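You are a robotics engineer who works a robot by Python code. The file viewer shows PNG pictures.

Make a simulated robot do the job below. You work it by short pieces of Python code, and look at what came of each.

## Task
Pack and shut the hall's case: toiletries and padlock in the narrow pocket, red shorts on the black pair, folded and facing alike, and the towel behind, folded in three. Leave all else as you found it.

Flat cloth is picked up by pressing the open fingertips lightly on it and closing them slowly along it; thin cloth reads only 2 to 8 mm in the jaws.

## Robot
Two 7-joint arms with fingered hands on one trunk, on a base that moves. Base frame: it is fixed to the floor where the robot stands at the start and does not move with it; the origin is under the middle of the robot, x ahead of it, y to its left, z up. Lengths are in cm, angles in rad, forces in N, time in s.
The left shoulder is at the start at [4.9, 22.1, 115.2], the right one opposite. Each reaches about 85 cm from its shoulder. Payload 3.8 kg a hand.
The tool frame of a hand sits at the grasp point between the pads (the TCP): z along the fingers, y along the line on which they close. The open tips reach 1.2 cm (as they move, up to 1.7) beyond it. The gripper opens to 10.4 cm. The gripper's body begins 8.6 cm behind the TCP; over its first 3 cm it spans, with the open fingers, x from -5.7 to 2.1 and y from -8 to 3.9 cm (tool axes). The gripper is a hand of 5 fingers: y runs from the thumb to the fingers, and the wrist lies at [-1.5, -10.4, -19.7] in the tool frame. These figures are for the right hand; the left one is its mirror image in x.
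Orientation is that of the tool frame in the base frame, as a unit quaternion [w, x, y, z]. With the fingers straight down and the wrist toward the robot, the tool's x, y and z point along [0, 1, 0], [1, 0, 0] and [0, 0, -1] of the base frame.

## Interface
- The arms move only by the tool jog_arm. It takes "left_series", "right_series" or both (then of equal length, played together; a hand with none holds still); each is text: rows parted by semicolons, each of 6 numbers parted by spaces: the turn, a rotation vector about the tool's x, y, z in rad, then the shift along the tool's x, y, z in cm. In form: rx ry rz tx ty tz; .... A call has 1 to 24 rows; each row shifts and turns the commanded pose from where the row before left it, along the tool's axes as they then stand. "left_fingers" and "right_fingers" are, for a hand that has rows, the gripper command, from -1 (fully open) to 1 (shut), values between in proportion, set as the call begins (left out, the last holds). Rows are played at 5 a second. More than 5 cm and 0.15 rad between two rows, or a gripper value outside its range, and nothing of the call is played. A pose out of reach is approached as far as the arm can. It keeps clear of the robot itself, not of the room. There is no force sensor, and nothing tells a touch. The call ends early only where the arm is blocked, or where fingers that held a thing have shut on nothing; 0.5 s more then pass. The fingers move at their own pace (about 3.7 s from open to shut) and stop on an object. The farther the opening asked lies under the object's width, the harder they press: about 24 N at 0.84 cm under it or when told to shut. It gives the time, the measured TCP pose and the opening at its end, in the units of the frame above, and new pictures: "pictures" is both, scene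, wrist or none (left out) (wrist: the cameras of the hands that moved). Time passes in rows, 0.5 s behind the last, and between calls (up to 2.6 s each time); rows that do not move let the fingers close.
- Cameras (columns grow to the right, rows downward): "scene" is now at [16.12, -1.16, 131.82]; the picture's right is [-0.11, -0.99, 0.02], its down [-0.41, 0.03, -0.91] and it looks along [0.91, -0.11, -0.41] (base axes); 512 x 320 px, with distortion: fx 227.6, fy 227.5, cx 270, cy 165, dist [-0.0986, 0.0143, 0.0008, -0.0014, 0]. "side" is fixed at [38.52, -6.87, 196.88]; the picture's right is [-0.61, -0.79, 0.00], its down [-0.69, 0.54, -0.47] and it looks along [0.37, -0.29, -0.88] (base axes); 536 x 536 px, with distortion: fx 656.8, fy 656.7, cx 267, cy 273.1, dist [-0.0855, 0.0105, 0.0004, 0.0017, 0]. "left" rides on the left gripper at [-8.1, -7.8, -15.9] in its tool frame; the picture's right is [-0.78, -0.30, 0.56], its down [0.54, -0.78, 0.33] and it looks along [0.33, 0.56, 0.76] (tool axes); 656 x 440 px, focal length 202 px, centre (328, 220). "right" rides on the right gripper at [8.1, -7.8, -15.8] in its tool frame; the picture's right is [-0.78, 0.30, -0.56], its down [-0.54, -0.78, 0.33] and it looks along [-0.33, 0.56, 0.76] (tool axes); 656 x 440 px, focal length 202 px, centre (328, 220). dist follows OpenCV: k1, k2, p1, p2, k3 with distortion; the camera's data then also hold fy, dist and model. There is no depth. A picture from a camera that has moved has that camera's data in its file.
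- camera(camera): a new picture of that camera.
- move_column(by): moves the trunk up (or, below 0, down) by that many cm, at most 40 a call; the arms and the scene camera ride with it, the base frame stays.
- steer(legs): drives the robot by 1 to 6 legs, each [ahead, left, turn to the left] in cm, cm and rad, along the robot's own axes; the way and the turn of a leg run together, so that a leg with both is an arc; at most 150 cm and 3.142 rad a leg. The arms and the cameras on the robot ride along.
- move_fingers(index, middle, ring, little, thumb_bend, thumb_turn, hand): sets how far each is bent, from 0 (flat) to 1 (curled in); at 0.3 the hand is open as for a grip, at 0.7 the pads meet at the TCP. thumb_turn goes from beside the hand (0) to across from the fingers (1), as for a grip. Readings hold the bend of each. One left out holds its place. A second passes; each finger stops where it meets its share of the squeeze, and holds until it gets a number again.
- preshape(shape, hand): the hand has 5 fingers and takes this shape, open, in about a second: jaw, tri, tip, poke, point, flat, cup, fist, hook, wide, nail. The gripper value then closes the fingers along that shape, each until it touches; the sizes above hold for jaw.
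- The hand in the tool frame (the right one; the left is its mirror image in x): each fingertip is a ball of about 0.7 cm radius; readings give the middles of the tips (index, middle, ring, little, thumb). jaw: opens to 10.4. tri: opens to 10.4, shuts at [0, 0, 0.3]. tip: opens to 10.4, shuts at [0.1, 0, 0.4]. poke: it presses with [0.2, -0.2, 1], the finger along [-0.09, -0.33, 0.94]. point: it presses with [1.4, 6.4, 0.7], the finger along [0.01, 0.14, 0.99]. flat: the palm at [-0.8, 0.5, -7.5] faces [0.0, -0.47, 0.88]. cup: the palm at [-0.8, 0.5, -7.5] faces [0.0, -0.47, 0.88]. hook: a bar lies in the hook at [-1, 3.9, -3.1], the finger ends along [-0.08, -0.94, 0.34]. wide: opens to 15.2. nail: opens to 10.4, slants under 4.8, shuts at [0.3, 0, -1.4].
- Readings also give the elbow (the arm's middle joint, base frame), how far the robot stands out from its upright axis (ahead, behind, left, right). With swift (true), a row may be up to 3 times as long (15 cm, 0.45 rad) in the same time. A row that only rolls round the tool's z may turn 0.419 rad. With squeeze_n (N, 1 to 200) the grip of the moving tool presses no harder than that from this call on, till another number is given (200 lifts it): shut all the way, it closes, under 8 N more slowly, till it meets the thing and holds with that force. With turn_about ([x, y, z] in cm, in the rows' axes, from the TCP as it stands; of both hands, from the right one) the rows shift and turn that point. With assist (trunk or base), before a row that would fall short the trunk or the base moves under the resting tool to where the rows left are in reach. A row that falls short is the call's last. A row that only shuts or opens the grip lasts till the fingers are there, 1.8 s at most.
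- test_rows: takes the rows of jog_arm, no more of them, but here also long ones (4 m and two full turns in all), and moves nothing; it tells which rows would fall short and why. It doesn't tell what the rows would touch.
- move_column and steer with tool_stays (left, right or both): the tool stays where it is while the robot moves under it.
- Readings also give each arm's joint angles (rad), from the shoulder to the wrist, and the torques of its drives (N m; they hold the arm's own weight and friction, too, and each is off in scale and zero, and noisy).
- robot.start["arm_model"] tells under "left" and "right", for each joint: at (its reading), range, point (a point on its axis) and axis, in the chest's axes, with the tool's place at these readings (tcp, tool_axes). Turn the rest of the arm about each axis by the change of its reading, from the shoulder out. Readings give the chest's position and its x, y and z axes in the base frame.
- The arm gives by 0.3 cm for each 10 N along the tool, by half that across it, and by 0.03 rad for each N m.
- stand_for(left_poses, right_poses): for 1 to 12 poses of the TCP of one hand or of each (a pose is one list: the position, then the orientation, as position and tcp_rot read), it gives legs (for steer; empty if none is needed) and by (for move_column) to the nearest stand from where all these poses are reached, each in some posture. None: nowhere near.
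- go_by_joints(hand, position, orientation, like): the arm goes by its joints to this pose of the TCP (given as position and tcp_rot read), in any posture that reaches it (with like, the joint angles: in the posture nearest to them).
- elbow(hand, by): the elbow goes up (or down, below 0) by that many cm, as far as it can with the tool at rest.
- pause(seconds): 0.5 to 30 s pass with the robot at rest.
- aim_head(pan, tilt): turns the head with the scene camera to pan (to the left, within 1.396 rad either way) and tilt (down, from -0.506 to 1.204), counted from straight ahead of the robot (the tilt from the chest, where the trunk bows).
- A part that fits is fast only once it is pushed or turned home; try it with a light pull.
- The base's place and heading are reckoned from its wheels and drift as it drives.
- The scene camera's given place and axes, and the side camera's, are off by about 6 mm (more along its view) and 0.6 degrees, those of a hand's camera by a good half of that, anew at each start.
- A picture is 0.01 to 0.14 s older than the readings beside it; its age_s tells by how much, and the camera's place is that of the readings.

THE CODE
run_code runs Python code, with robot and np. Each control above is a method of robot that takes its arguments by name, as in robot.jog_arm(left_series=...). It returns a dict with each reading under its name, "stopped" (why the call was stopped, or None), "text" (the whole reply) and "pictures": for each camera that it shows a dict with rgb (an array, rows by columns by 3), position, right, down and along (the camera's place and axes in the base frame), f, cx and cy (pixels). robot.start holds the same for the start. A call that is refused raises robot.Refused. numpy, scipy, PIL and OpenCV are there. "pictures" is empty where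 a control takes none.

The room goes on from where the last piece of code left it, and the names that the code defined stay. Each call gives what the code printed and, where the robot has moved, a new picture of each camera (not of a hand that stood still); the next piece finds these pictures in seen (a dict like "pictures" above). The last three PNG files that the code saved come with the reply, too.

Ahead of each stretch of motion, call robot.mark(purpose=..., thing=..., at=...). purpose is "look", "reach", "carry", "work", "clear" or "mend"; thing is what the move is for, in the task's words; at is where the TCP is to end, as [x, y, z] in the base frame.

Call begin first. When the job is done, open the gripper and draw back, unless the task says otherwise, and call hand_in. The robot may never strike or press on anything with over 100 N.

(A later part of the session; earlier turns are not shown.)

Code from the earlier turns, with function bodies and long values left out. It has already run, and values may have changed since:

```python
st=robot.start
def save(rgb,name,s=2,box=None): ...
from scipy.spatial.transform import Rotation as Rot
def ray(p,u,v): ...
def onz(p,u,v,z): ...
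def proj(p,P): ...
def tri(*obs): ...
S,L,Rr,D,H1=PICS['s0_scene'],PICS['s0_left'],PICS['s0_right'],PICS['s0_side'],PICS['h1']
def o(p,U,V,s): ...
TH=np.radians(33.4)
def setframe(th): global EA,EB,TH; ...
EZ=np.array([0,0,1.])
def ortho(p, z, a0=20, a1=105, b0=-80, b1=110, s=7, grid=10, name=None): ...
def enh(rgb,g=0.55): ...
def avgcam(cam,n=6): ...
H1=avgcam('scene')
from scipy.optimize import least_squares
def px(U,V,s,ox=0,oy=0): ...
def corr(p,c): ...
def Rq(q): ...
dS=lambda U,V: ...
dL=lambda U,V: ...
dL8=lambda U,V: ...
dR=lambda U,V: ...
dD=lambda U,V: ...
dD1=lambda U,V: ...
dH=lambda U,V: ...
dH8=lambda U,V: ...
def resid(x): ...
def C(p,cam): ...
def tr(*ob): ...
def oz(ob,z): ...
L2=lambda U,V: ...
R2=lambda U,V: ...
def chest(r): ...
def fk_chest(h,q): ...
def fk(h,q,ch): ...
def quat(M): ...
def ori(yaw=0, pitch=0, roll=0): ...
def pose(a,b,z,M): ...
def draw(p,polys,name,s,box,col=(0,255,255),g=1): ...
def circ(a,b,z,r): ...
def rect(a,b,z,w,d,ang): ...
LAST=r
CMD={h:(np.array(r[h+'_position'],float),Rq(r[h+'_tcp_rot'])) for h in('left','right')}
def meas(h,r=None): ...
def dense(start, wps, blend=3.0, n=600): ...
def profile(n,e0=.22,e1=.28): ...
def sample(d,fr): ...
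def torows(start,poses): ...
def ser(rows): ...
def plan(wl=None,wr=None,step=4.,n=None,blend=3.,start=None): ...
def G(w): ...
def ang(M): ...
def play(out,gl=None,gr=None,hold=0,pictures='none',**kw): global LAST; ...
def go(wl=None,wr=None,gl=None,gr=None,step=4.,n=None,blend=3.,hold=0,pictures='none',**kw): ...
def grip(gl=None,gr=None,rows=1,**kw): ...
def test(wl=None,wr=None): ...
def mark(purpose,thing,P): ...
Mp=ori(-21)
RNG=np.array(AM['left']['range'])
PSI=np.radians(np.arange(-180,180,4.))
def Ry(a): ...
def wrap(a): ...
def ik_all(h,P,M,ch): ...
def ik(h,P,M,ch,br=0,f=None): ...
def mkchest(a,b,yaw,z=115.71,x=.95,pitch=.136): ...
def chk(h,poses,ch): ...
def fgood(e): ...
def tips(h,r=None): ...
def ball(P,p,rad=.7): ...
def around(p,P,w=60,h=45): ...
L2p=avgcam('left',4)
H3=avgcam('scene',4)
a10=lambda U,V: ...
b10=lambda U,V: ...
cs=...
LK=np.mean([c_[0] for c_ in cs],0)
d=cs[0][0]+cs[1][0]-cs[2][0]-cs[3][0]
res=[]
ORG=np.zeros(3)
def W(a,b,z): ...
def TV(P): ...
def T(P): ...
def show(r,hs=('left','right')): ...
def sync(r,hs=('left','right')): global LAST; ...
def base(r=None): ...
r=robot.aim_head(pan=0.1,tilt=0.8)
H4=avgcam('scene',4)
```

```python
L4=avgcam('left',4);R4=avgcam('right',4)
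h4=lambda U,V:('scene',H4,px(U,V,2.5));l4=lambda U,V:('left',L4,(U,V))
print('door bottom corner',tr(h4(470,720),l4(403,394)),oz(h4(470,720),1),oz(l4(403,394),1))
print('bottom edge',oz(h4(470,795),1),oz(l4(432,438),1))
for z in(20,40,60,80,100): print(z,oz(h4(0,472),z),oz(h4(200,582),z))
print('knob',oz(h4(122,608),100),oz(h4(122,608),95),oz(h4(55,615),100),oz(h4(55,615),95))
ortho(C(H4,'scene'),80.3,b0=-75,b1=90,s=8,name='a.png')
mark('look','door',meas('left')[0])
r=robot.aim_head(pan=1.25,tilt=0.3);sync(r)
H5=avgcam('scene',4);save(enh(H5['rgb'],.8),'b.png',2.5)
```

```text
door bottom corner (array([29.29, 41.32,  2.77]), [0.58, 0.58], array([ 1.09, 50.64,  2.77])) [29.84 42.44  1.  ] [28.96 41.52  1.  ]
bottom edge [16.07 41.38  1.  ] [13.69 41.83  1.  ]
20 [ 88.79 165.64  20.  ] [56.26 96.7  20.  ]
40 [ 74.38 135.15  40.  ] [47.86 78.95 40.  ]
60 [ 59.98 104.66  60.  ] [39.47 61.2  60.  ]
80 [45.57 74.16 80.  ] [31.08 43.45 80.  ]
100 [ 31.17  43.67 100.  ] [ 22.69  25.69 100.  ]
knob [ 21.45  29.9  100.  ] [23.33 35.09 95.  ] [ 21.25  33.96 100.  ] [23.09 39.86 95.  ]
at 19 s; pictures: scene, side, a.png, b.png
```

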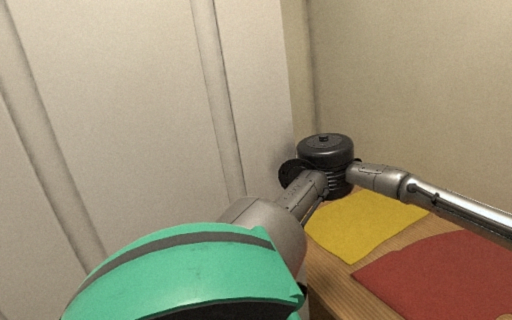

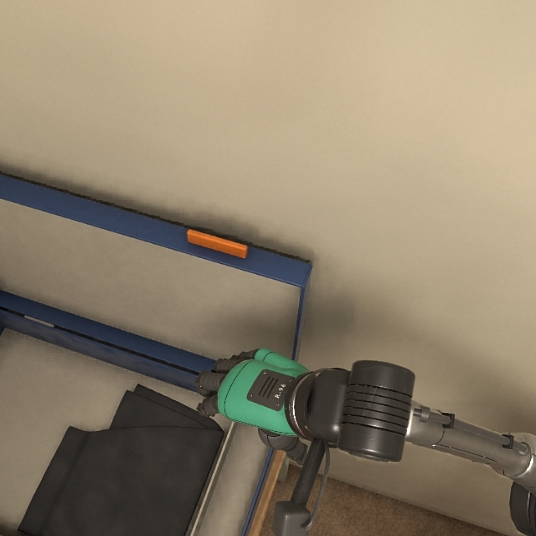

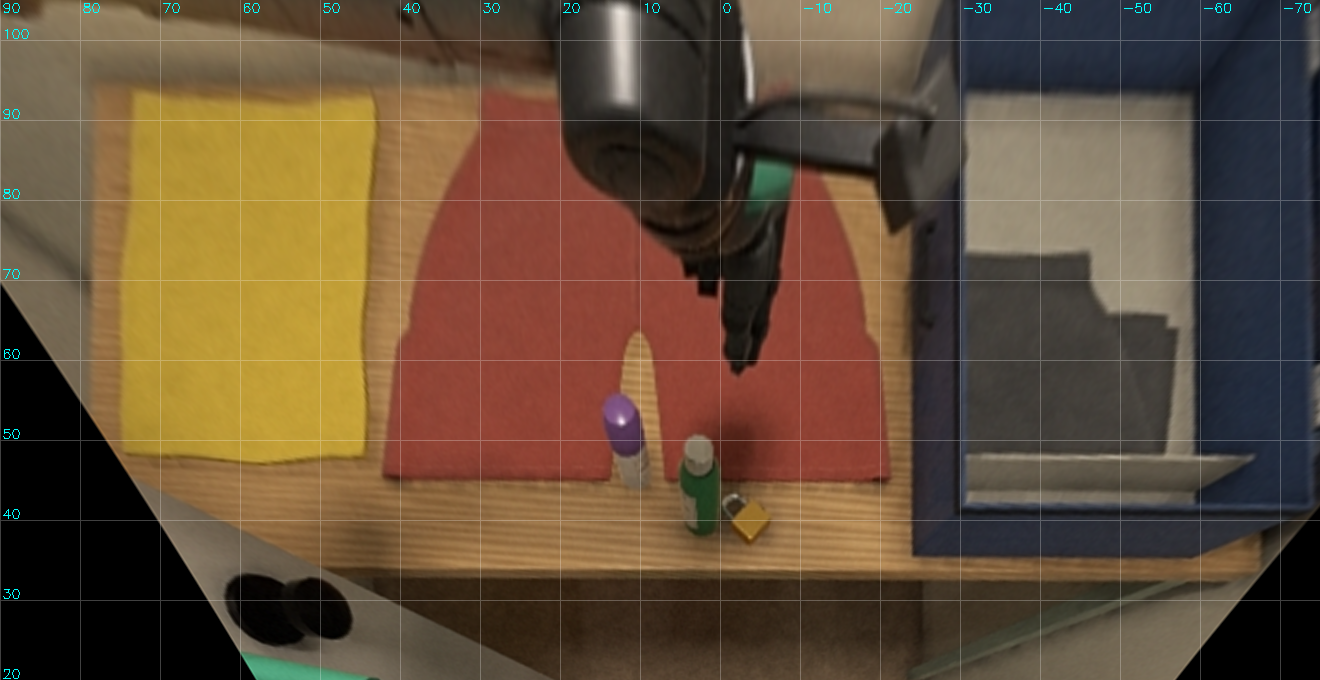

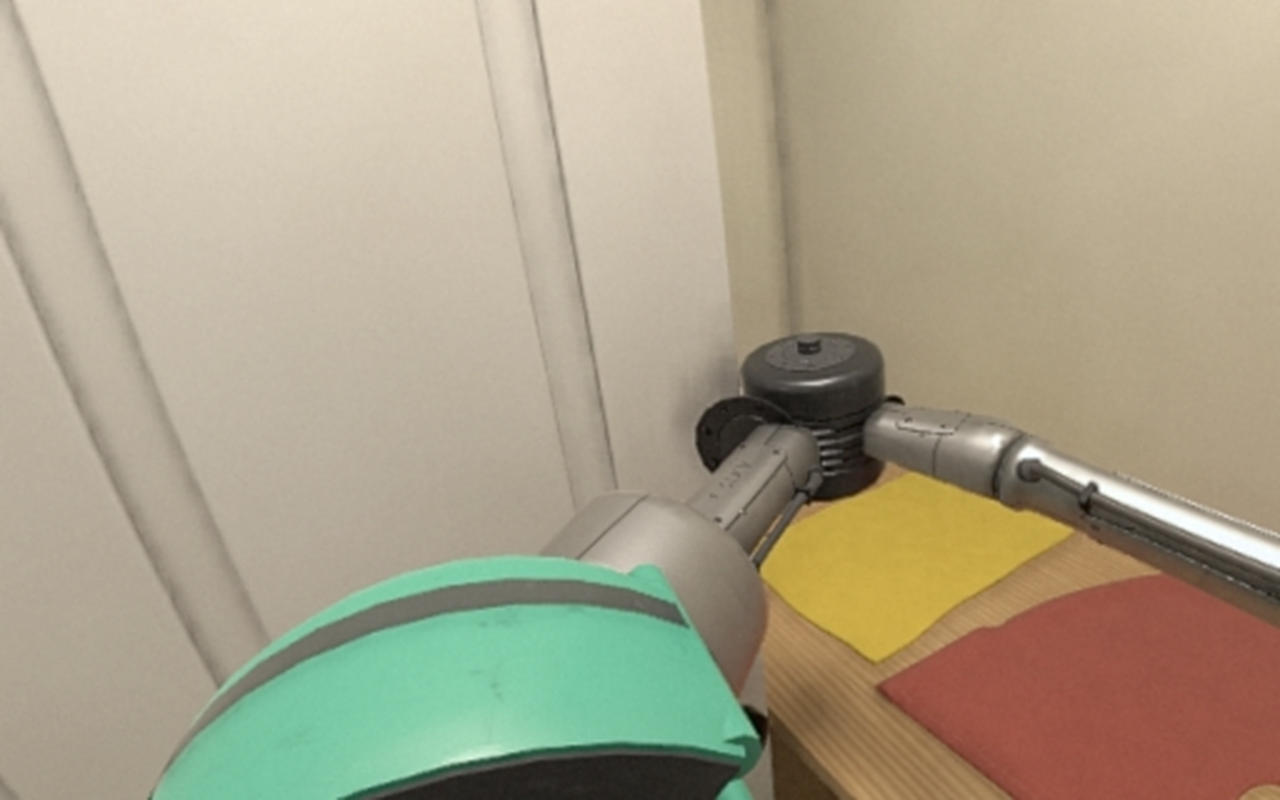

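```python
def jac(h,q,ch):
    p,M,pts_,axs=fk(h,q,ch)
    return p,M,np.r_[np.cross(axs,p-pts_).T,axs.T],pts_
def emu(h,q,poses,ch,wt=None,sub=3,null=None):
    q=np.array(q,float);Wi=np.diag(1/np.array(wt if wt is not None else np.ones(7)));out=[]
    for P,N in poses:
        for k in range(sub):
            p,M,J,pts_=jac(h,q,ch);J[:3]/=100
            e=np.r_[(P-p)/100,Rot.from_matrix(N@M.T).as_rotvec()]
            Jp=Wi@J.T@np.linalg.inv(J@Wi@J.T+1e-5*np.eye(6))
            q=q+Jp@e
        out.append((q.copy(),T(fk(h,q,ch)[2][3])))
    return out
ch0=chest(st)
s0={'left':meas('left',st)}
pl=plan([(W(42.5,-13,102),ori(-25)),(W(41.9,-10.95,89.5),Mp)],step=1,start=s0)['left']
q1=emu('left',st['left_joint angles'],pl,ch0)[-1];print(q1,'seen [1.77 1. -1.85 2.43 0.77 -1.48 1.75] [44.38 24.53 115.38]')
pl=plan([(W(41.9,-10.95,82.7),Mp)],step=1,start={'left':pl[-1]})['left']
q2=emu('left',[1.77,1.,-1.85,2.43,.77,-1.48,1.75],pl,ch0)[-1];print(q2,'seen [1.63 0.95 -1.97 2.35 0.56 -1.41 1.83] [44.63 23.27 112.69]')
pl=plan([(W(41.9,-11.5,96.5),ori(-25)),(W(41.27,-20.9,96.82),ori(-41))],step=1,start={'left':pl[-1]})['left']
q3=emu('left',[1.63,.95,-1.97,2.35,.56,-1.41,1.83],pl,ch0)[-1];print(q3,'seen [1.87 0.77 -1.68 2.19 1.03 -1.35 1.38] [45.5 17.99 118.5]')
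def swiv(h,P,M,ch,br=0,lo=0):
    s=ik_all(h,P,M,ch)
    if s is None: print('no');return
    Q,mg,el,w=s
    for i in range(0,len(PSI),2):
        if mg[br,i]>lo: print(int(np.degrees(PSI[i])),round(mg[br,i],2),Q[br,i],T(el[i]))
swiv('left',*meas('left'),chest(LAST))
h5=lambda U,V:('scene',H5,px(U,V,2.5))
def onb(ob,b):
    c,p,uv=ob;o_,d=ray(C(p,c),*uv);o_=T(o_);d=TV(d);return o_+d*(b-o_[1])/d[1]
def ona(ob,a):
    c,p,uv=ob;o_,d=ray(C(p,c),*uv);o_=T(o_);d=TV(d);return o_+d*(a-o_[0])/d[0]
print(onb(h5(700,5),41.8),onb(h5(738,360),41.8),onb(h5(772,790),41.8),onb(h4(0,472),41.8),onb(h4(200,582),41.8),onb(h4(55,615),41.5))
print('corner',ona(h5(772,5),95),ona(h5(793,320),95))
```

```text
(array([ 1.77,  0.99, -1.85,  2.42,  0.77, -1.49,  1.75]), array([ 44.46,  24.3 , 115.47])) seen [1.77 1. -1.85 2.43 0.77 -1.48 1.75] [44.38 24.53 115.38]
(array([ 1.64,  0.94, -1.96,  2.34,  0.56, -1.41,  1.84]), array([ 44.7 ,  23.07, 112.7 ])) seen [1.63 0.95 -1.97 2.35 0.56 -1.41 1.83] [44.63 23.27 112.69]
(array([ 1.88,  0.77, -1.7 ,  2.19,  1.03, -1.34,  1.39]), array([ 45.47,  18.  , 118.79])) seen [1.87 0.77 -1.68 2.19 1.03 -1.35 1.38] [45.5 17.99 118.5]
-12 0.0 [ 0.44 -0.4  -0.31  2.19 -0.42 -1.91 -0.07] [14.87  8.69 90.6 ]
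-4 0.05 [ 0.48 -0.27 -0.35  2.19 -0.3  -1.95  0.05] [16.94 11.59 89.9 ]
4 0.02 [ 0.53 -0.15 -0.39  2.19 -0.18 -1.98  0.17] [19.03 14.56 89.69]
12 0.01 [ 0.58 -0.03 -0.44  2.19 -0.05 -2.    0.3 ] [21.1  17.53 90.  ]
20 0.01 [ 0.64  0.08 -0.49  2.19  0.07 -1.99  0.43] [23.11 20.44 90.8 ]
28 0.03 [ 0.7   0.19 -0.55  2.19  0.2  -1.98  0.56] [25.02 23.25 92.09]
36 0.06 [ 0.78  0.3  -0.62  2.19  0.32 -1.95  0.68] [26.8  25.9  93.84]
44 0.1 [ 0.86  0.41 -0.7   2.19  0.44 -1.9   0.8 ] [28.4  28.33 96.01]
52 0.16 [ 0.96  0.5  -0.79  2.19  0.55 -1.85  0.91] [29.79 30.5  98.57]
59 0.22 [ 1.07  0.59 -0.91  2.19  0.65 -1.78  1.01] [ 30.96  32.36 101.46]
68 0.3 [ 1.2   0.66 -1.03  2.19  0.74 -1.71  1.1 ] [ 31.88  33.88 104.63]
76 0.32 [ 1.35  0.72 -1.18  2.19  0.82 -1.62  1.18] [ 32.52  35.04 108.02]
84 0.32 [ 1.52  0.76 -1.35  2.19  0.9  -1.54  1.26] [ 32.88  35.8  111.55]
92 0.32 [ 1.7   0.78 -1.52  2.19  0.97 -1.44  1.33] [ 32.95  36.15 115.17]
100 0.32 [ 1.88  0.77 -1.7   2.19  1.03 -1.34  1.39] [ 32.73  36.09 118.79]
108 0.32 [ 2.06  0.74 -1.87  2.19  1.09 -1.24  1.45] [ 32.23  35.61 122.36]
116 0.32 [ 2.22  0.69 -2.03  2.19  1.14 -1.13  1.51] [ 31.44  34.73 125.8 ]
124 0.32 [ 2.36  0.63 -2.17  2.19  1.19 -1.03  1.56] [ 30.39  33.47 129.04]
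132 0.28 [ 2.48  0.55 -2.29  2.19  1.24 -0.92  1.61] [ 29.1   31.84 132.02]
140 0.17 [ 2.59  0.46 -2.39  2.19  1.29 -0.8   1.66] [ 27.6   29.88 134.68]
148 0.09 [ 2.68  0.36 -2.48  2.19  1.33 -0.69  1.7 ] [ 25.9   27.63 136.97]
156 0.01 [ 2.76  0.26 -2.55  2.19  1.37 -0.57  1.74] [ 24.06  25.13 138.85]
[ 30.46  41.8  144.98] [ 30.58  41.8  121.76] [30.34 41.8  74.78] [ 30.29  41.8  101.23] [30.3  41.8  81.85] [23.6  41.5  93.61]
corner [ 95.   110.67 170.86] [ 95.   111.56 104.35]
at 19 s; pictures: none, as the robot has not moved
```

```python
from scipy.ndimage import map_coordinates, gaussian_filter
EDG={'nearbot':((35.42,-26,80.25),(35.42,-58,80.25)),'leftbot':((37,-24.37,80.25),(90,-24.37,80.25)),'farfloor':((92.7,-31,80.75),(92.7,-57,80.75)),
     'rightfloor':((48,-59.1,80.75),(91,-59.1,80.75)),'fartop':((93.15,-26,89.52),(93.15,-58,89.52))}
def edgefit(views,edges=None,apply=False,rad=4):
    global ORG
    D_=np.zeros(3)
    def mv(P,d):
        c,s=np.cos(d[2]),np.sin(d[2]);a,b=P[:,0]-45,P[:,1]+20
        return ORG+np.outer(45+c*a-s*b+d[0],EA)+np.outer(-20+s*a+c*b+d[1],EB)+np.outer(P[:,2],EZ)
    for it in range(3):
        obs=[]
        for p,es in views:
            rgb=p['rgb'].astype(float);im=gaussian_filter((rgb[...,2]-rgb[...,0])/(rgb.sum(-1)+30),.7)
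            for e in es:
                A,B=map(np.array,EDG[e]);P=A+np.linspace(0,1,25)[:,None]*(B-A)
                uv=proj(p,mv(P,D_));t=np.gradient(uv,axis=0);t/=np.linalg.norm(t,axis=1)[:,None];nr=np.c_[-t[:,1],t[:,0]]
                s=np.arange(-rad,rad+.01,.25) if it==0 else np.arange(-2.5,2.51,.25)
                Q=uv[:,None]+s[None,:,None]*nr[:,None];v=map_coordinates(im,[Q[...,1],Q[...,0]],order=1,cval=np.nan)
                g=np.abs(np.gradient(v,axis=1));ok=np.isfinite(g).all(1)&(np.nanmax(v,1)>.0)&(np.nanmin(v,1)<-.03)
                g=np.nan_to_num(g);w_=np.maximum(g-.5*g.max(1,keepdims=True),0)+1e-9;off=(w_*s).sum(1)/w_.sum(1)
                if ok.sum()>3: obs.append((p,P[ok],(uv+off[:,None]*nr)[ok],nr[ok],e))
        f=lambda d:np.concatenate([((proj(p,mv(P,d))-uv)*nr).sum(1) for p,P,uv,nr,e in obs]+[d*[.1,.1,5]])
        D_=least_squares(f,D_,loss='cauchy',f_scale=.5).x
    print('shift',D_[:2],'deg',round(np.degrees(D_[2]),2),[(e,len(P),round(float(np.median(((proj(p,mv(P,D_))-uv)*nr).sum(1))),1)) for p,P,uv,nr,e in obs])
    if apply:
        o_=mv(np.zeros((1,3)),D_)[0];setframe(TH+D_[2]);ORG=o_
    return D_
import warnings;warnings.filterwarnings('ignore')
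edgefit([(C(S,'scene'),['leftbot','farfloor','rightfloor','fartop'])]);edgefit([(C(H1,'scene'),['nearbot','leftbot','farfloor','fartop'])])
edgefit([(C(H4,'scene'),list(EDG))]);edgefit([(C(L4,'left'),list(EDG))]);edgefit([(C(R4,'right'),['nearbot','farfloor','rightfloor','fartop'])])
BOX={'door':((-60,41.8,0),(30.4,46,210)),'knob':((20.5,35,90.5),(26.5,52,96.7)),'wallR':((-99,-99,0),(199,-69.1,250)),'wallB':((95,-99,0),(130,150,250)),
     'table':((34,-68,77),(94.2,78.5,80.2)),'caseL':((35.4,-24.85,80),(93.2,-24.3,89.5)),'caseN':((35.4,-59.6,80),(35.9,-24.3,89.5)),'caseF':((92.7,-59.6,80),(93.2,-24.3,89.5)),'caseR':((35.4,-60.2,80),(93.2,-59.1,90.4)),
     'div':((43.2,-59.1,80),(43.65,-24.85,86.2))}
for i in range(6): BOX['lid%d'%i]=((35.4,-68,90+6*i),(93.2,-59.8-.68*i,96+6*i-(.8 if i==5 else 0)))
BOX['green']=((38,-.1,80),(42.5,4.3,91.2));BOX['purple']=((43.9,8.3,80),(48,12.3,89.2))
def spheres(h,q,ch,w=4.):
    p,M,pt,ax=fk(h,q,ch);sg=1 if h=='left' else -1;s,e,wr=pt[1],pt[3],pt[5];out=[('sh',s,9.)]
    up=(pt[2]-s)/np.linalg.norm(pt[2]-s);fo=(wr-pt[4])/np.linalg.norm(wr-pt[4])
    out+=[('up',s+up*9,7.),('up',s+up*16,5.5),('up',s+up*23,3.8),('el',e,6.2),('el',s+up*27,4.)]
    out+=[('fa',wr-fo*d,3.2) for d in(7,12,17,22,27,31)]+[('wr',wr,5.8),('wr',pt[6]+(pt[6]-wr)*.3,4.2)]
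    for nm,v,r_ in [('palm',(1.7,-3,-10.5),4.2),('palm',(1.7,1,-8),3.8),('thb',(-.3,-3.6-w*.12,-6.5),2.2),('cam',(-9,-9,-17.6),3.8),('cam',(-4,-8,-16.5),1.8),('fing',(0,2.2+w*.3,-3.5),1.8),('curl',(3.6,1.5,-5),2.),('th',(0,-1.7-w*.42,-2.4),1.2),('tip',(0,-.7-w/2,.3),.8),('tip',(0,.7+w/2,.3),.8)]:
        out.append((nm,p+M@(np.array(v)*[sg,1,1]),r_))
    return out
def clear(h,q,ch,w=4.,skip=()):
    S_=spheres(h,q,ch,w);P=T(np.array([s[1] for s in S_]));r_=np.array([s[2] for s in S_]);out={}
    for k,(lo,hi) in BOX.items():
        if k in skip: continue
        d=np.linalg.norm(np.maximum(0,np.maximum(np.array(lo)-P,P-np.array(hi))),axis=1)-r_;i=d.argmin();out[k]=(d[i],S_[i][0])
    return out
def sim(wl=None,wr=None,w=4.,skip=(),ch=None,q0=None,start=None,blend=3.,pl=None,quiet=False,thr=5):
    ch=ch or chest(LAST);pl=pl or plan(wl,wr,step=2.5,start=start,blend=blend);res={};end={};info={}
    for h in('left','right'):
        q=(q0 or {}).get(h,LAST[h+'_joint angles'])
        if h not in pl: res[h]=[np.array(q)]*len(next(iter(pl.values())));continue
        tr_=emu(h,q,pl[h],ch);Q=np.array([t[0] for t in tr_]);res[h]=Q;mg=np.minimum(Q-RNG[:,0],RNG[:,1]-Q);mg[:,3]=np.minimum(mg[:,3],Q[:,3]-.25)
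        worst={}
        for i,q_ in enumerate(Q):
            for k,(d,nm) in clear(h,q_,ch,w,skip).items():
                k=k.rstrip('012345')
                if k not in worst or d<worst[k][0]: worst[k]=(round(float(d),1),nm,i)
        info[h]=(mg.min(),worst)
        if not quiet: print(h,'n',len(Q),'margin %.2f j%d@%d'%(mg.min(),mg.min(0).argmin()+1,mg.min(1).argmin()),'end q',Q[-1],'elbow',tr_[-1][1],{k:v for k,v in worst.items() if v[0]<thr})
    dm=(99,)
    for i,(ql,qr) in enumerate(zip(res['left'],res['right'])):
        A,B=spheres('left',ql,ch,w),spheres('right',qr,ch,w)
        d=np.linalg.norm(np.array([s[1] for s in A])[:,None]-np.array([s[1] for s in B])[None],axis=-1)-np.array([s[2] for s in A])[:,None]-np.array([s[2] for s in B])[None]
        j=np.unravel_index(d.argmin(),d.shape)
        if d[j]<dm[0]: dm=(round(float(d[j]),1),A[j[0]][0],B[j[1]][0],i)
    if not quiet: print('arm-arm',dm)
    return {'q':{h:res[h][-1] for h in res},'start':{h:(pl[h][-1] if h in pl else (start or CMD)[h]) for h in res},'info':info,'aa':dm}
print({k:v for k,v in clear('left',LAST['left_joint angles'],chest(LAST)).items() if v[0]<8})
```

```text
shift [ 0.63 -0.23] deg -0.19 [('farfloor', 25, 0.2), ('rightfloor', 25, -0.0), ('fartop', 25, -0.3)]
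shift [0.1  0.01] deg 0.2 [('nearbot', 11, -0.3), ('farfloor', 24, 0.3), ('fartop', 21, 0.1)]
shift [0.12 0.14] deg -0.17 [('nearbot', 25, -0.0), ('farfloor', 24, 0.2), ('rightfloor', 25, 0.1), ('fartop', 25, -0.2)]
shift [ 0.54 -0.  ] deg -0.2 [('farfloor', 21, 0.1), ('fartop', 14, -0.1)]
shift [ 0.5  -0.09] deg 0.01 [('nearbot', 25, 0.3), ('farfloor', 25, -0.0), ('rightfloor', 25, 0.0), ('fartop', 25, -0.7)]
{'door': (np.float64(-0.032929116420880256), 'el'), 'green': (np.float64(4.596068073495181), 'tip')}
at 19 s; pictures: none, as the robot has not moved
```

```python
for tgt in [(60,12,104,-25),(62,22,104,-15),(58,16,110,-25),(55,25,100,-10)]:
    print(tgt);s1=sim([(W(*tgt[:3]),ori(tgt[3]))],[(W(40,-20,110),ori(0)),(W(45.95,10.35,95),ori(20))],w=6)
    s2=sim(None,[(W(45.95,10.35,86),ori(20)),(W(45.95,10.35,99),ori(20))],q0=s1['q'],start=s1['start'],skip=('purple',),blend=0)
s3=sim(None,[(W(40,-30,100),ori(-45)),(W(39.6,-50,99),ori(-70)),(W(39.6,-50,86.6),ori(-70))],q0=s2['q'],start=s2['start'],w=5.5)
s4=sim(None,[(W(39.6,-49,97),ori(-70)),(W(40.3,2.1,97),ori(0)),(W(40.3,2.1,87),ori(0))],q0=s3['q'],start=s3['start'],w=6)
```

```text
(60, 12, 104, -25)
left n 33 margin 0.32 j4@0 end q [ 1.92  1.   -1.6   1.7   1.4  -1.13  0.52] elbow [ 28.95  41.62 119.  ] {'door': (-6.1, 'el', 24), 'green': (4.6, 'tip', 0)}
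right n 33 margin 0.31 j6@0 end q [ 2.03  0.04 -1.88  1.66  1.24 -0.97  1.27] elbow [ 26.15 -24.53 123.71] {'green': (4.5, 'tip', 29), 'purple': (4.9, 'tip', 32)}
arm-arm (3.5, 'cam', 'wr', 28)
right n 11 margin 0.39 j2@3 end q [ 2.09  0.06 -1.82  1.65  1.33 -1.01  1.2 ] elbow [ 25.49 -24.87 125.49] {'green': (3.3, 'palm', 4)}
arm-arm (2.4, 'cam', 'wr', 10)
(62, 22, 104, -15)
left n 33 margin 0.32 j4@0 end q [ 1.94  1.15 -1.62  1.66  1.39 -1.14  0.48] elbow [ 25.76  44.89 118.37] {'door': (-6.2, 'el', 11), 'green': (4.6, 'tip', 0)}
right n 33 margin 0.31 j6@0 end q [ 2.03  0.04 -1.88  1.66  1.24 -0.97  1.27] elbow [ 26.15 -24.53 123.71] {'green': (4.5, 'tip', 29), 'purple': (4.9, 'tip', 32)}
arm-arm (7.7, 'cam', 'cam', 22)
right n 11 margin 0.39 j2@3 end q [ 2.09  0.06 -1.82  1.65  1.33 -1.01  1.2 ] elbow [ 25.49 -24.87 125.49] {'green': (3.3, 'palm', 4)}
arm-arm (8.0, 'cam', 'wr', 10)
(58, 16, 110, -25)
left n 33 margin 0.32 j4@0 end q [ 2.01  1.09 -1.53  1.73  1.5  -1.26  0.43] elbow [ 26.64  43.78 120.11] {'door': (-6.2, 'el', 14), 'green': (4.7, 'tip', 0)}
right n 33 margin 0.31 j6@0 end q [ 2.03  0.04 -1.88  1.66  1.24 -0.97  1.27] elbow [ 26.15 -24.53 123.71] {'green': (4.5, 'tip', 29), 'purple': (4.9, 'tip', 32)}
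arm-arm (3.8, 'cam', 'cam', 20)
right n 11 margin 0.39 j2@3 end q [ 2.09  0.06 -1.82  1.65  1.33 -1.01  1.2 ] elbow [ 25.49 -24.87 125.49] {'green': (3.3, 'palm', 4)}
arm-arm (4.8, 'cam', 'wr', 10)
(55, 25, 100, -10)
left n 33 margin 0.29 j4@8 end q [ 1.93  1.41 -1.67  1.99  1.26 -1.14  0.67] elbow [ 19.62  49.05 116.5 ] {'door': (-6.2, 'el', 9), 'green': (4.5, 'tip', 0)}
right n 33 margin 0.31 j6@0 end q [ 2.03  0.04 -1.88  1.66  1.24 -0.97  1.27] elbow [ 26.15 -24.53 123.71] {'green': (4.5, 'tip', 29), 'purple': (4.9, 'tip', 32)}
arm-arm (3.3, 'cam', 'cam', 27)
right n 11 margin 0.39 j2@3 end q [ 2.09  0.06 -1.82  1.65  1.33 -1.01  1.2 ] elbow [ 25.49 -24.87 125.49] {'green': (3.3, 'palm', 4)}
arm-arm (2.8, 'cam', 'cam', 10)
right n 36 margin 0.20 j3@35 end q [ 2.16  1.19 -2.37  1.84  0.96 -1.27  1.84] elbow [  5.32 -49.02 118.87] {'caseN': (0.3, 'curl', 35), 'caseR': (3.7, 'fing', 35), 'div': (1.6, 'tip', 35), 'lid': (4.4, 'fing', 35)}
arm-arm (2.9, 'cam', 'cam', 0)
right n 36 margin 0.20 j3@0 end q [ 2.    0.15 -2.05  1.98  0.97 -1.15  1.87] elbow [ 25.81 -28.09 122.39] {'caseN': (1.1, 'curl', 0), 'caseR': (3.6, 'fing', 0), 'div': (1.7, 'tip', 0), 'lid': (4.3, 'fing', 0), 'green': (-0.4, 'curl', 35), 'purple': (4.5, 'fing', 35)}
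arm-arm (7.8, 'cam', 'cam', 27)
at 19 s; pictures: none, as the robot has not moved
```

```python
def moved(a,b,yaw,r=None,start=None):
    r=r or LAST;b0=base(r);Rz=Rot.from_rotvec(EZ*np.radians(yaw-b0[2])).as_matrix();o0=W(b0[0],b0[1],0);o1=W(a,b,0)
    f=lambda P:o1+Rz@(P-o0);c,A=chest(r)
    return (f(c),Rz@A),{h:(f(p),Rz@M) for h,(p,M) in (start or CMD).items()}
def brief(s,keys=('door','knob','wallR','lid')):
    return {h[0]:(round(float(v[0]),2),min(v[1][k][0] for k in keys)) for h,v in s['info'].items()},s['aa'][0]
for a,b,yaw in[(6,2,-11),(9,2,-11),(6,4,-18),(3,2,-20),(6,-1,-11)]:
    ch,s0=moved(a,b,yaw);k=dict(ch=ch,quiet=True)
    s1=sim([(W(62,20,102),ori(-25))],[(W(42,-20,110),ori(0)),(W(45.95,10.35,95),ori(15)),(W(45.95,10.35,86),ori(15))],start=s0,**k)
    s3=sim(None,[(W(45.95,10.35,99),ori(15)),(W(40,-30,100),ori(-40)),(W(39.9,-49,99),ori(-62)),(W(39.9,-49,86.6),ori(-62))],q0=s1['q'],start=s1['start'],**k)
    s4=sim(None,[(W(39.9,-49,97),ori(-62)),(W(40.3,2.1,97),ori(0)),(W(40.3,2.1,87),ori(0)),(W(40.3,2.1,100),ori(0)),(W(39.9,-42,100),ori(-62)),(W(39.9,-42,88),ori(-62))],q0=s3['q'],start=s3['start'],**k)
    s5=sim([(W(39.35,-4.1,92),ori(-44)),(W(39.35,-4.1,81.5),ori(-44))],[(W(39.9,-42,105),ori(-60)),(W(25,-45,118),ori(-20))],q0=s4['q'],start=s4['start'],**k)
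    s6=sim([(W(39.35,-4.1,95),ori(-44)),(W(39.3,-33,95),ori(-85)),(W(39.3,-33,82),ori(-85))],q0=s5['q'],start=s5['start'],**k)
    print((a,b,yaw),*[brief(s) for s in(s1,s3,s4,s5,s6)],sep='\n   ')
```

```text
(6, 2, -11)
   ({'l': (0.3, -4.7), 'r': (0.13, 14.2)}, 5.7)
   ({'r': (-0.0, 5.3)}, 7.2)
   ({'r': (-0.04, 5.3)}, 7.3)
   ({'l': (0.03, -4.6), 'r': (-0.05, 12.3)}, 14.2)
   ({'l': (0.03, 4.2)}, 8.8)
(9, 2, -11)
   ({'l': (0.27, -3.8), 'r': (0.03, 13.9)}, 5.6)
   ({'r': (-0.11, 5.3)}, 5.2)
   ({'r': (-0.15, 5.3)}, 5.0)
   ({'l': (-0.05, -3.8), 'r': (-0.13, 12.3)}, 12.0)
   ({'l': (-0.04, 5.7)}, 5.9)
(6, 4, -18)
   ({'l': (0.26, -3.8), 'r': (0.21, 13.8)}, 5.5)
   ({'r': (0.1, 5.3)}, 6.0)
   ({'r': (0.05, 5.3)}, 5.9)
   ({'l': (-0.02, -3.8), 'r': (0.08, 12.3)}, 15.1)
   ({'l': (-0.0, 5.3)}, 11.2)
(3, 2, -20)
   ({'l': (0.26, -5.9), 'r': (0.21, 11.4)}, 4.5)
   ({'r': (0.19, 5.3)}, 7.2)
   ({'r': (0.19, 5.3)}, 6.2)
   ({'l': (-0.01, -5.9), 'r': (0.1, 12.3)}, 19.2)
   ({'l': (-0.01, 4.1)}, 15.2)
(6, -1, -11)
   ({'l': (0.29, -6.2), 'r': (0.14, 11.4)}, 5.6)
   ({'r': (-0.0, 5.3)}, 7.2)
   ({'r': (-0.03, 5.3)}, 5.7)
   ({'l': (-0.04, -6.2), 'r': (-0.07, 10.1)}, 16.1)
   ({'l': (-0.04, 3.2)}, 9.4)
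at 19 s; pictures: none, as the robot has not moved
```

```python
ch=chest(LAST)
RP=[(W(45.95,10.35,93),ori(10)),(W(45.95,10.35,86),ori(10)),(W(47,8,91),ori(10)),(W(49,-3,95),ori(0)),(W(42,-22,98),ori(-30))]
sR=plan(None,[(W(42,-20,103),ori(0))]+RP,step=4,blend=0)['right'];QR=[t[0] for t in emu('right',LAST['right_joint angles'],sR,ch)][10:]
SR=[s for q in QR for s in spheres('right',q,ch)];PR=np.array([s[1] for s in SR]);rR=np.array([s[2] for s in SR])
res=[]
for a in(50,58,66,72):
 for b in(-10,0,10):
  for z in(100,112,124):
   for o_ in[(-18,0),(-18,30),(-45,0),(10,0),(10,30)]:
    pl=plan([(W(a,b,z),ori(*o_))],step=4.9)['left'];tr_=emu('left',LAST['left_joint angles'],pl,ch,sub=2);Q=np.array([t[0] for t in tr_]);E=np.array([t[1] for t in tr_])
    mg=np.minimum(Q-RNG[:,0],RNG[:,1]-Q).min();dd=np.hypot(np.maximum(0,E[:,0]-30.4),np.maximum(0,41.8-E[:,1]))
    A=spheres('left',Q[-1],ch);d=(np.linalg.norm(np.array([s[1] for s in A])[:,None]-PR[None],axis=-1)-np.array([s[2] for s in A])[:,None]-rR).min()
    if mg>.1 and dd.min()>5.9: res.append((round(d,1),round(dd[-1],1),a,b,z,o_,round(mg,2),E[-1]))
res.sort(key=lambda x:-min(x[0],2*(x[1]-5)))
for x_ in res[:20]: print(*x_)
```

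```text
11.7 13.1 58 0 124 (-18, 0) 0.36 [ 32.39  28.87 128.31]
11.2 16.6 58 0 124 (10, 0) 0.27 [ 32.22  25.31 129.77]
10.0 15.2 66 0 124 (10, 30) 0.35 [ 33.15  26.85 127.61]
9.5 17.9 72 -10 112 (-18, 0) 0.11 [ 32.99  24.07 128.53]
8.4 22.4 58 -10 124 (-18, 0) 0.37 [ 32.48  19.48 129.21]
8.3 20.0 66 0 124 (-18, 0) 0.37 [ 33.13  21.97 128.33]
8.1 12.4 58 0 124 (10, 30) 0.33 [ 32.03  29.54 128.67]
7.8 27.2 58 -10 124 (10, 0) 0.3 [ 30.91  14.63 130.04]
7.8 23.9 66 0 124 (10, 0) 0.37 [ 32.3   17.98 129.11]
7.7 17.0 66 -10 124 (-18, 30) 0.36 [ 34.05  25.18 126.02]
7.6 21.2 58 -10 124 (-45, 0) 0.37 [ 33.21  20.75 128.05]
7.5 18.8 72 0 124 (10, 30) 0.35 [ 33.84  23.3  126.8 ]
7.1 16.5 50 -10 124 (-45, 0) 0.35 [ 32.99  25.51 128.3 ]
7.1 22.8 50 -10 124 (10, 0) 0.17 [ 31.21  18.98 131.2 ]
7.0 9.6 58 0 112 (-18, 0) 0.37 [ 33.24  32.61 123.42]
6.8 18.5 50 -10 124 (-18, 0) 0.35 [ 32.25  23.39 129.94]
6.6 13.2 50 0 124 (10, 0) 0.15 [ 31.3   28.62 130.34]
6.5 14.7 66 0 112 (-18, 0) 0.38 [ 34.7   27.74 123.09]
6.4 13.4 58 0 112 (10, 0) 0.38 [ 33.95  28.86 124.7 ]
6.2 13.9 58 -10 124 (-18, 30) 0.34 [ 33.19  28.13 127.  ]
at 19 s; pictures: none, as the robot has not moved
```

```python
Mu=ori(10)
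wl=[(W(58,-1,121),ori(-15))];wr=[(W(38,-32,112),ori(-5)),(W(43,-10,99),ori(5)),(W(45.95,10.3,93.5),Mu)]
s1=sim(wl,wr,w=6.5)
if s1['aa'][0]>3:
    mark('reach','toiletries (purple deodorant)',W(45.95,10.3,86.7))
    r=robot.preshape(shape='tri',hand='right');LAST=r
    r=go(wl,wr,gr=G(6.6),step=4.8,squeeze_n=200)
    R5=avgcam('right',3);q=C(R5,'right')
    polys=[circ(45.95,10.3,89,1.6),circ(45.95,10.3,86,2.0),circ(45.95,10.3,80.2,1.95),circ(40.25,2.08,91.2,1.45),circ(40.25,2.08,80.2,2.2)]
    draw(q,polys+[ball(t,q) for t in tips('right')[[0,1,4]]],'a.png',6,around(q,W(44,7,87),95,75),g=.8)
```

```text
left n 34 margin 0.32 j4@0 end q [ 2.16  0.49 -1.46  1.33  1.43 -1.52  0.78] elbow [ 32.89  28.95 127.25] {'door': (-0.0, 'el', 4), 'green': (4.8, 'tip', 0)}
right n 34 margin 0.31 j4@15 end q [ 1.99 -0.01 -1.87  1.64  1.17 -1.09  1.46] elbow [ 26.63 -23.19 122.53] {'green': (2.6, 'tip', 28), 'purple': (3.6, 'tip', 33)}
arm-arm (2.6, 'cam', 'cam', 16)
at 19 s; pictures: none, as the robot has not moved
```

```python
def stagger(wl,wr,dl=0,dr=0,step=4.8,start=None,blend=3.):
    a=plan(wl,None,step,start=start,blend=blend)['left'];b=plan(None,wr,step,start=start,blend=blend)['right'];s=start or CMD
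    a=[s['left']]*dl+a;b=[s['right']]*dr+b;n=max(len(a),len(b))
    return {'left':a+[a[-1]]*(n-len(a)),'right':b+[b[-1]]*(n-len(b))}
wr=[(W(38,-32,112),ori(-5)),(W(44,-10,100),ori(5)),(W(45.95,10.3,94),Mu)]
pl=stagger(wl,wr);s1=sim(pl=pl,w=6.5)
if s1['aa'][0]>3:
    mark('reach','toiletries (purple deodorant)',W(45.95,10.3,86.7))
    r=robot.preshape(shape='tri',hand='right');LAST=r
    r=play(pl,gr=G(6.6))
    R5=avgcam('right',3);q=C(R5,'right')
    polys=[circ(45.95,10.3,89,1.6),circ(45.95,10.3,86,2.0),circ(45.95,10.3,80.2,1.95),circ(40.25,2.08,91.2,1.45),circ(40.25,2.08,80.2,2.2)]
    draw(q,polys+[ball(t,q) for t in tips('right')[[0,1,4]]],'a.png',6,around(q,W(44,7,87),95,75),g=.8)
```

```text
left n 18 margin 0.36 j4@0 end q [ 2.16  0.49 -1.47  1.33  1.43 -1.51  0.78] elbow [ 32.86  28.96 127.31] {'door': (-0.0, 'el', 0)}
right n 18 margin 0.33 j6@0 end q [ 2.01 -0.01 -1.88  1.64  1.19 -1.09  1.46] elbow [ 26.49 -23.14 123.06] {'green': (3.2, 'tip', 15), 'purple': (4.1, 'tip', 17)}
arm-arm (9.6, 'el', 'cam', 17)
t 24.2 stopped None
  left tcp [ 58.05  -0.95 120.97] err [ 0.05  0.05 -0.03] 0.003 w 0.0 elbow [ 32.88  28.97 127.24] q [ 2.16  0.49 -1.46  1.33  1.43 -1.51  0.78] tq [11.83 -0.33  3.77 -0.59 -0.54  0.48 -0.01]
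  right tcp [45.91 10.27 93.96] err [-0.04 -0.03 -0.04] 0.007 w 6.62 elbow [ 26.58 -23.29 122.6 ] q [ 2.   -0.   -1.86  1.64  1.19 -1.1   1.44] tq [18.98  3.39  7.01 -2.5  -1.07  0.16 -0.09]
at 24 s; pictures: scene, right, left, side, a.png
```

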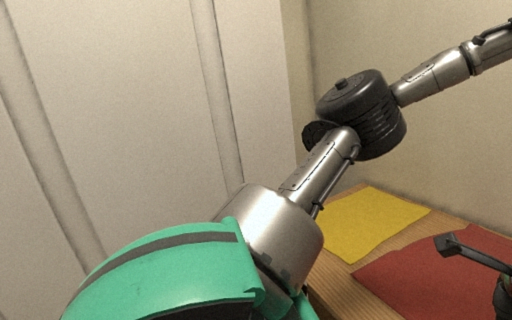

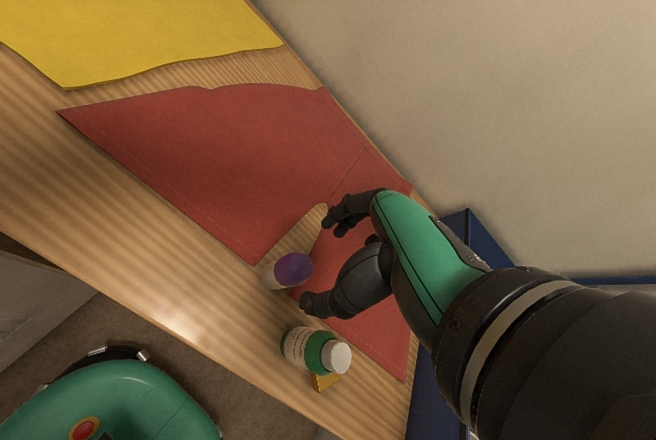

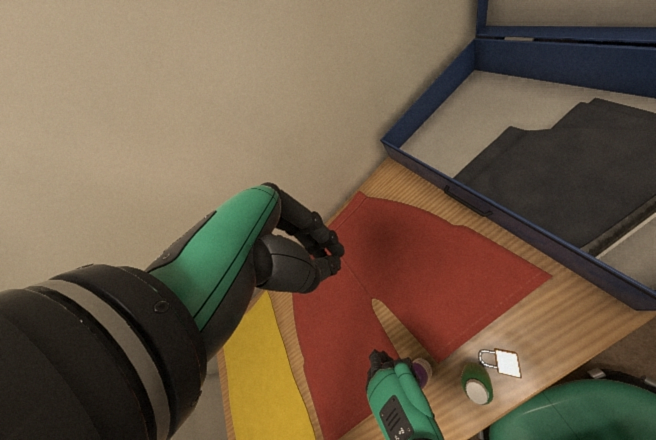

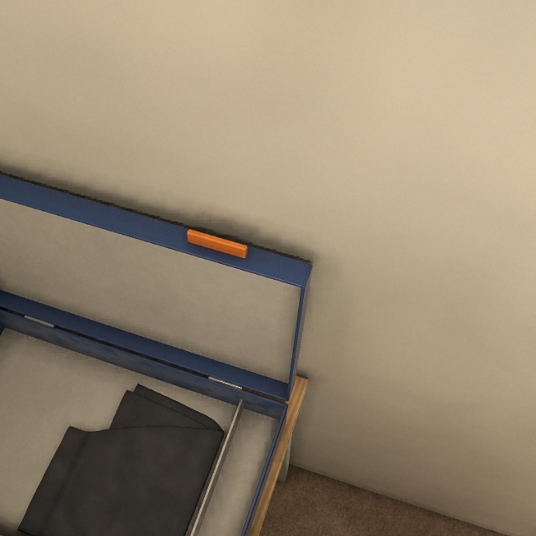

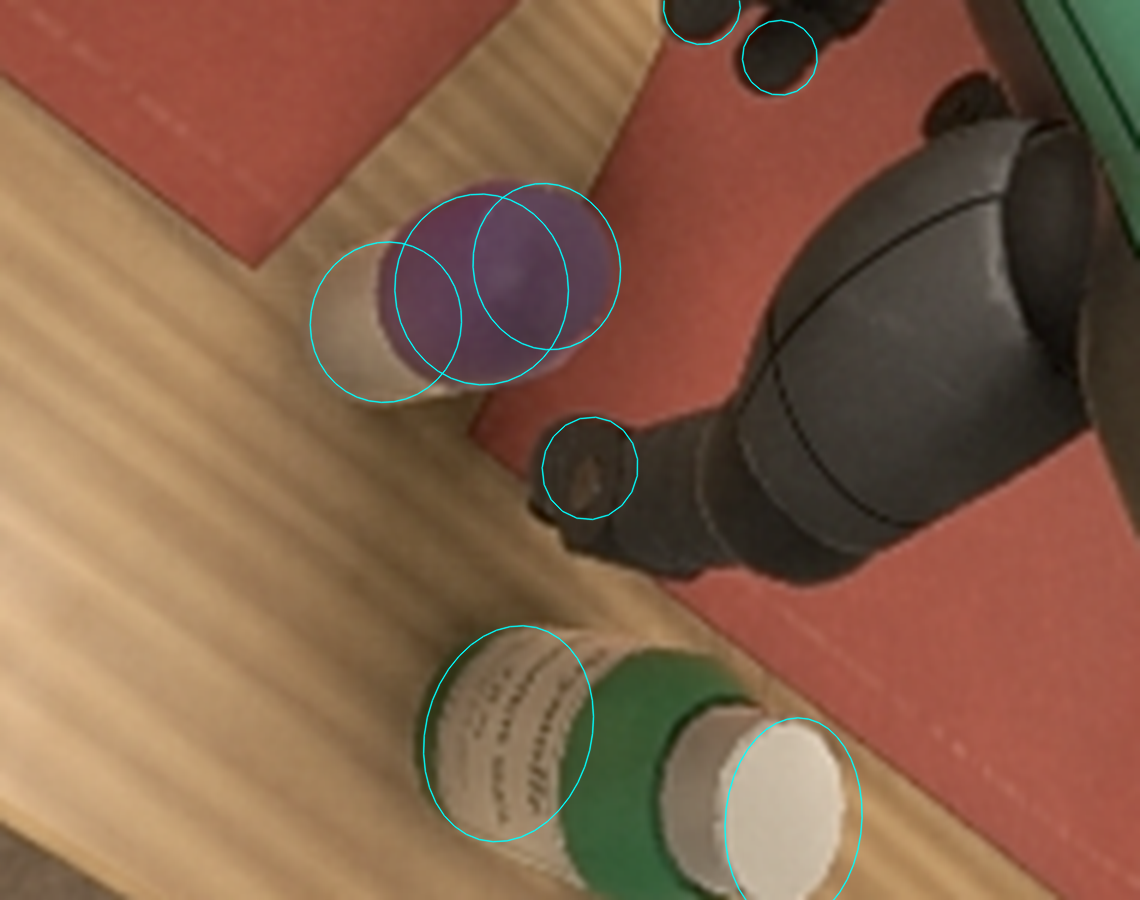

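```python
save(np.rot90(enh(R5['rgb'],.8)[315:395,270:360],-1),'b.png',10)
r=go(None,[(W(45.98,10.35,86.5),Mu)],step=2.8)
r=grip(gr=1,rows=1,squeeze_n=20)
print(r['right_fingertips'],r['right_bend'])
mark('carry','toiletries (purple deodorant)',W(40.2,-49.5,87.1))
r=go(None,[(W(46.3,10,89.5),Mu)],step=1.5)
print(r['right_fingertips'])
R6=avgcam('right',3);q=C(R6,'right')
polys=[circ(46.3,10,92,1.6),circ(46.3,10,83.2,1.95)]
draw(q,polys+[ball(t,q) for t in tips('right')[[0,1,4]]],'a.png',6,around(q,W(46,10,88),95,75),g=.8);
```

```text
t 25.5 stopped None
  right tcp [45.92 10.33 86.5 ] err [-0.06 -0.02  0.  ] 0.007 w 6.62 elbow [ 27.57 -23.12 116.39] q [ 1.78 -0.02 -1.89  1.59  0.97 -1.1   1.49] tq [19.72  1.09  7.06 -1.1  -1.05  0.04 -0.09]
t 27.6 stopped None
  right tcp [45.9  10.33 86.43] err [-0.08 -0.02 -0.07] 0.007 w 3.24 elbow [ 27.57 -23.12 116.39] q [ 1.78 -0.02 -1.89  1.59  0.96 -1.1   1.49] tq [19.77  0.6   7.34 -1.54 -0.94  0.04 -0.12]
[[0.86, 2.07, 0.4], [-0.92, 2.22, 0.32], [-2.47, -0.67, -5.98], [-3.62, -0.75, -6.49], [0.0, -2.68, 0.26]] [0.59, 0.58, 0.98, 0.99, 0.56, 1.0]
t 28.8 stopped None
  right tcp [46.21  9.97 89.45] err [-0.09 -0.03 -0.05] 0.007 w 3.14 elbow [ 27.39 -23.9  117.69] q [ 1.83  0.01 -1.84  1.62  1.02 -1.14  1.44] tq [20.43  1.03  7.59 -1.85 -0.99  0.02 -0.11]
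[[0.86, 2.07, 0.4], [-1.05, 2.22, 0.42], [-2.45, -0.55, -6.51], [-3.69, -0.64, -7.03], [0.04, -2.6, 0.31]]
at 29 s; pictures: scene, right, side, b.png, a.png
```

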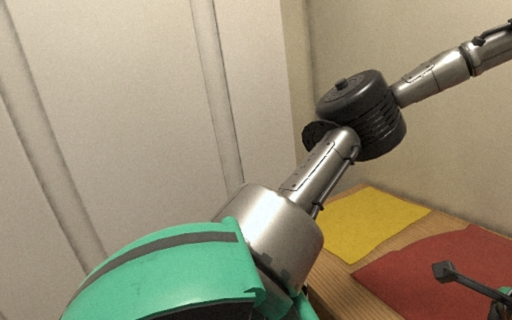

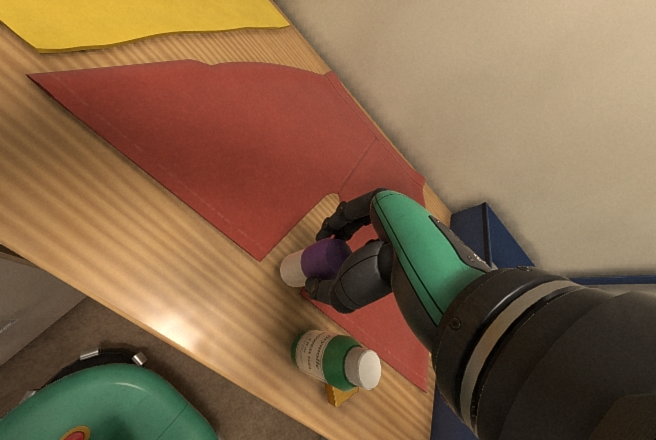

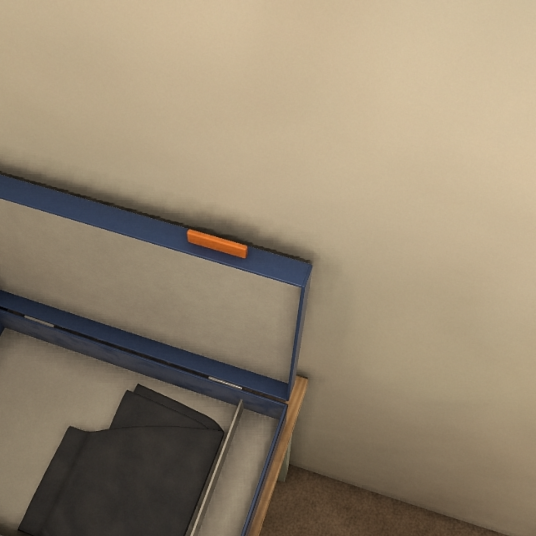

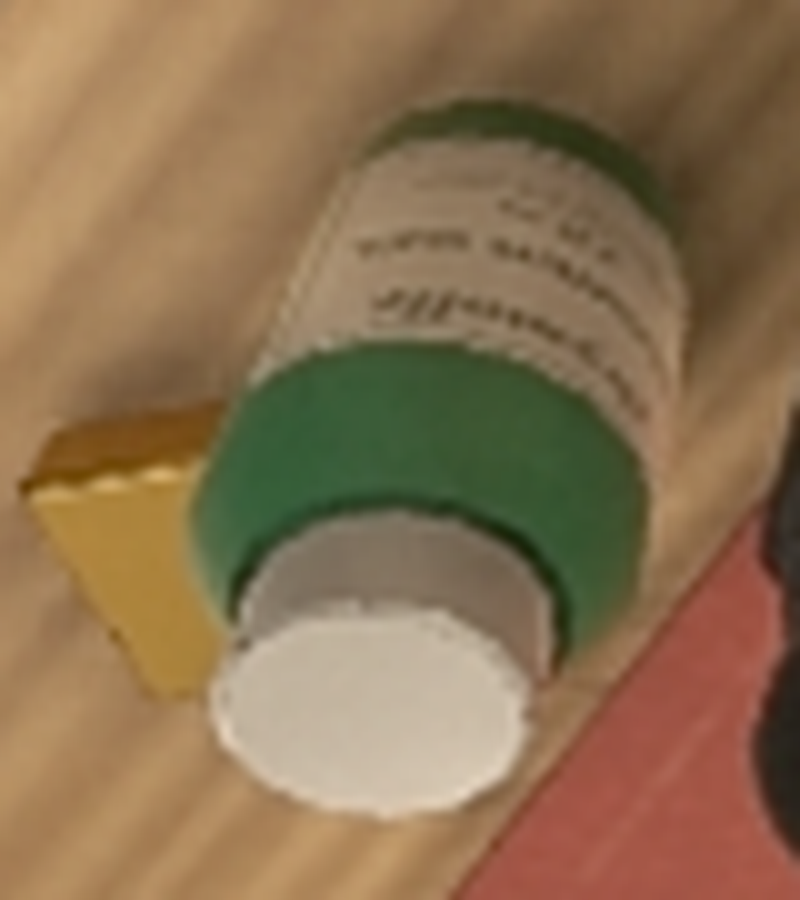

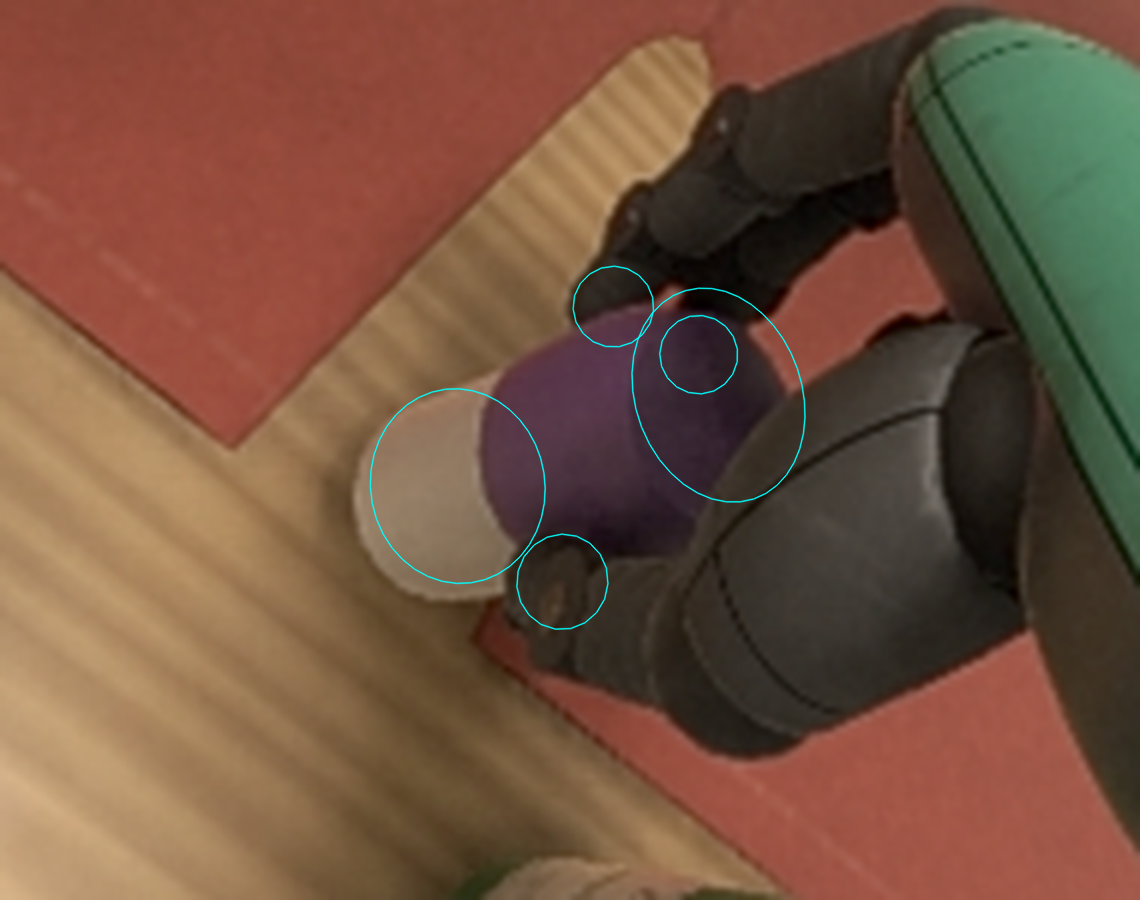

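```python
Mk=ori(-68)
del BOX['purple']
wr=[(W(47.5,8,98),ori(5)),(W(44,-20,99.5),ori(-28)),(W(40.1,-49.5,98.5),Mk),(W(40.1,-49.5,90),Mk)]
s1=sim(None,wr,w=3.5)
if s1['aa'][0]>2 and s1['info']['right'][0]>.1:
    r=go(None,wr,step=4.2)
    R7=avgcam('right',3);q=C(R7,'right');D2=avgcam('side',2)
    p_,M_=meas('right');c_=T(p_+M_@[0,-.4,6.25])
    CASE=[np.array([W(35.9,-24.85,80.75),W(35.9,-59.1,80.75),W(43.2,-59.1,80.75),W(43.2,-24.85,80.75)]),np.array([W(43.4,-59.1,86.2),W(43.4,-24.85,86.2)]),np.array([W(35.4,-59.6,89.5),W(35.4,-24.3,89.5)])]
    CASE=[np.concatenate([np.linspace(P[i],P[i+1],12) for i in range(len(P)-1)]) for P in CASE]
    draw(q,[circ(*c_,1.95)]+CASE,'a.png',5,around(q,p_,120,90),g=.7);q=C(D2,'side');draw(q,[circ(*c_,1.95)]+CASE,'b.png',4,(120,330,380,536),g=.7)
```

```text
right n 38 margin 0.40 j4@20 end q [ 1.97  1.27 -2.02  1.87  0.93 -1.4   1.7 ] elbow [  3.93 -49.51 116.71] {'caseN': (2.5, 'tip', 37), 'div': (3.3, 'tip', 37), 'green': (4.1, 'th', 0)}
arm-arm (8.8, 'el', 'cam', 5)
t 34.0 stopped None
  right tcp [ 40.   -49.53  90.  ] err [-0.1  -0.03  0.  ] 0.005 w 3.1 elbow [  3.92 -49.51 116.59] q [ 1.94  1.27 -1.99  1.86  0.92 -1.41  1.7 ] tq [15.86 -2.7   7.56 -0.53 -1.15 -0.18 -0.12]
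at 34 s; pictures: scene, right, side, a.png, b.png
```

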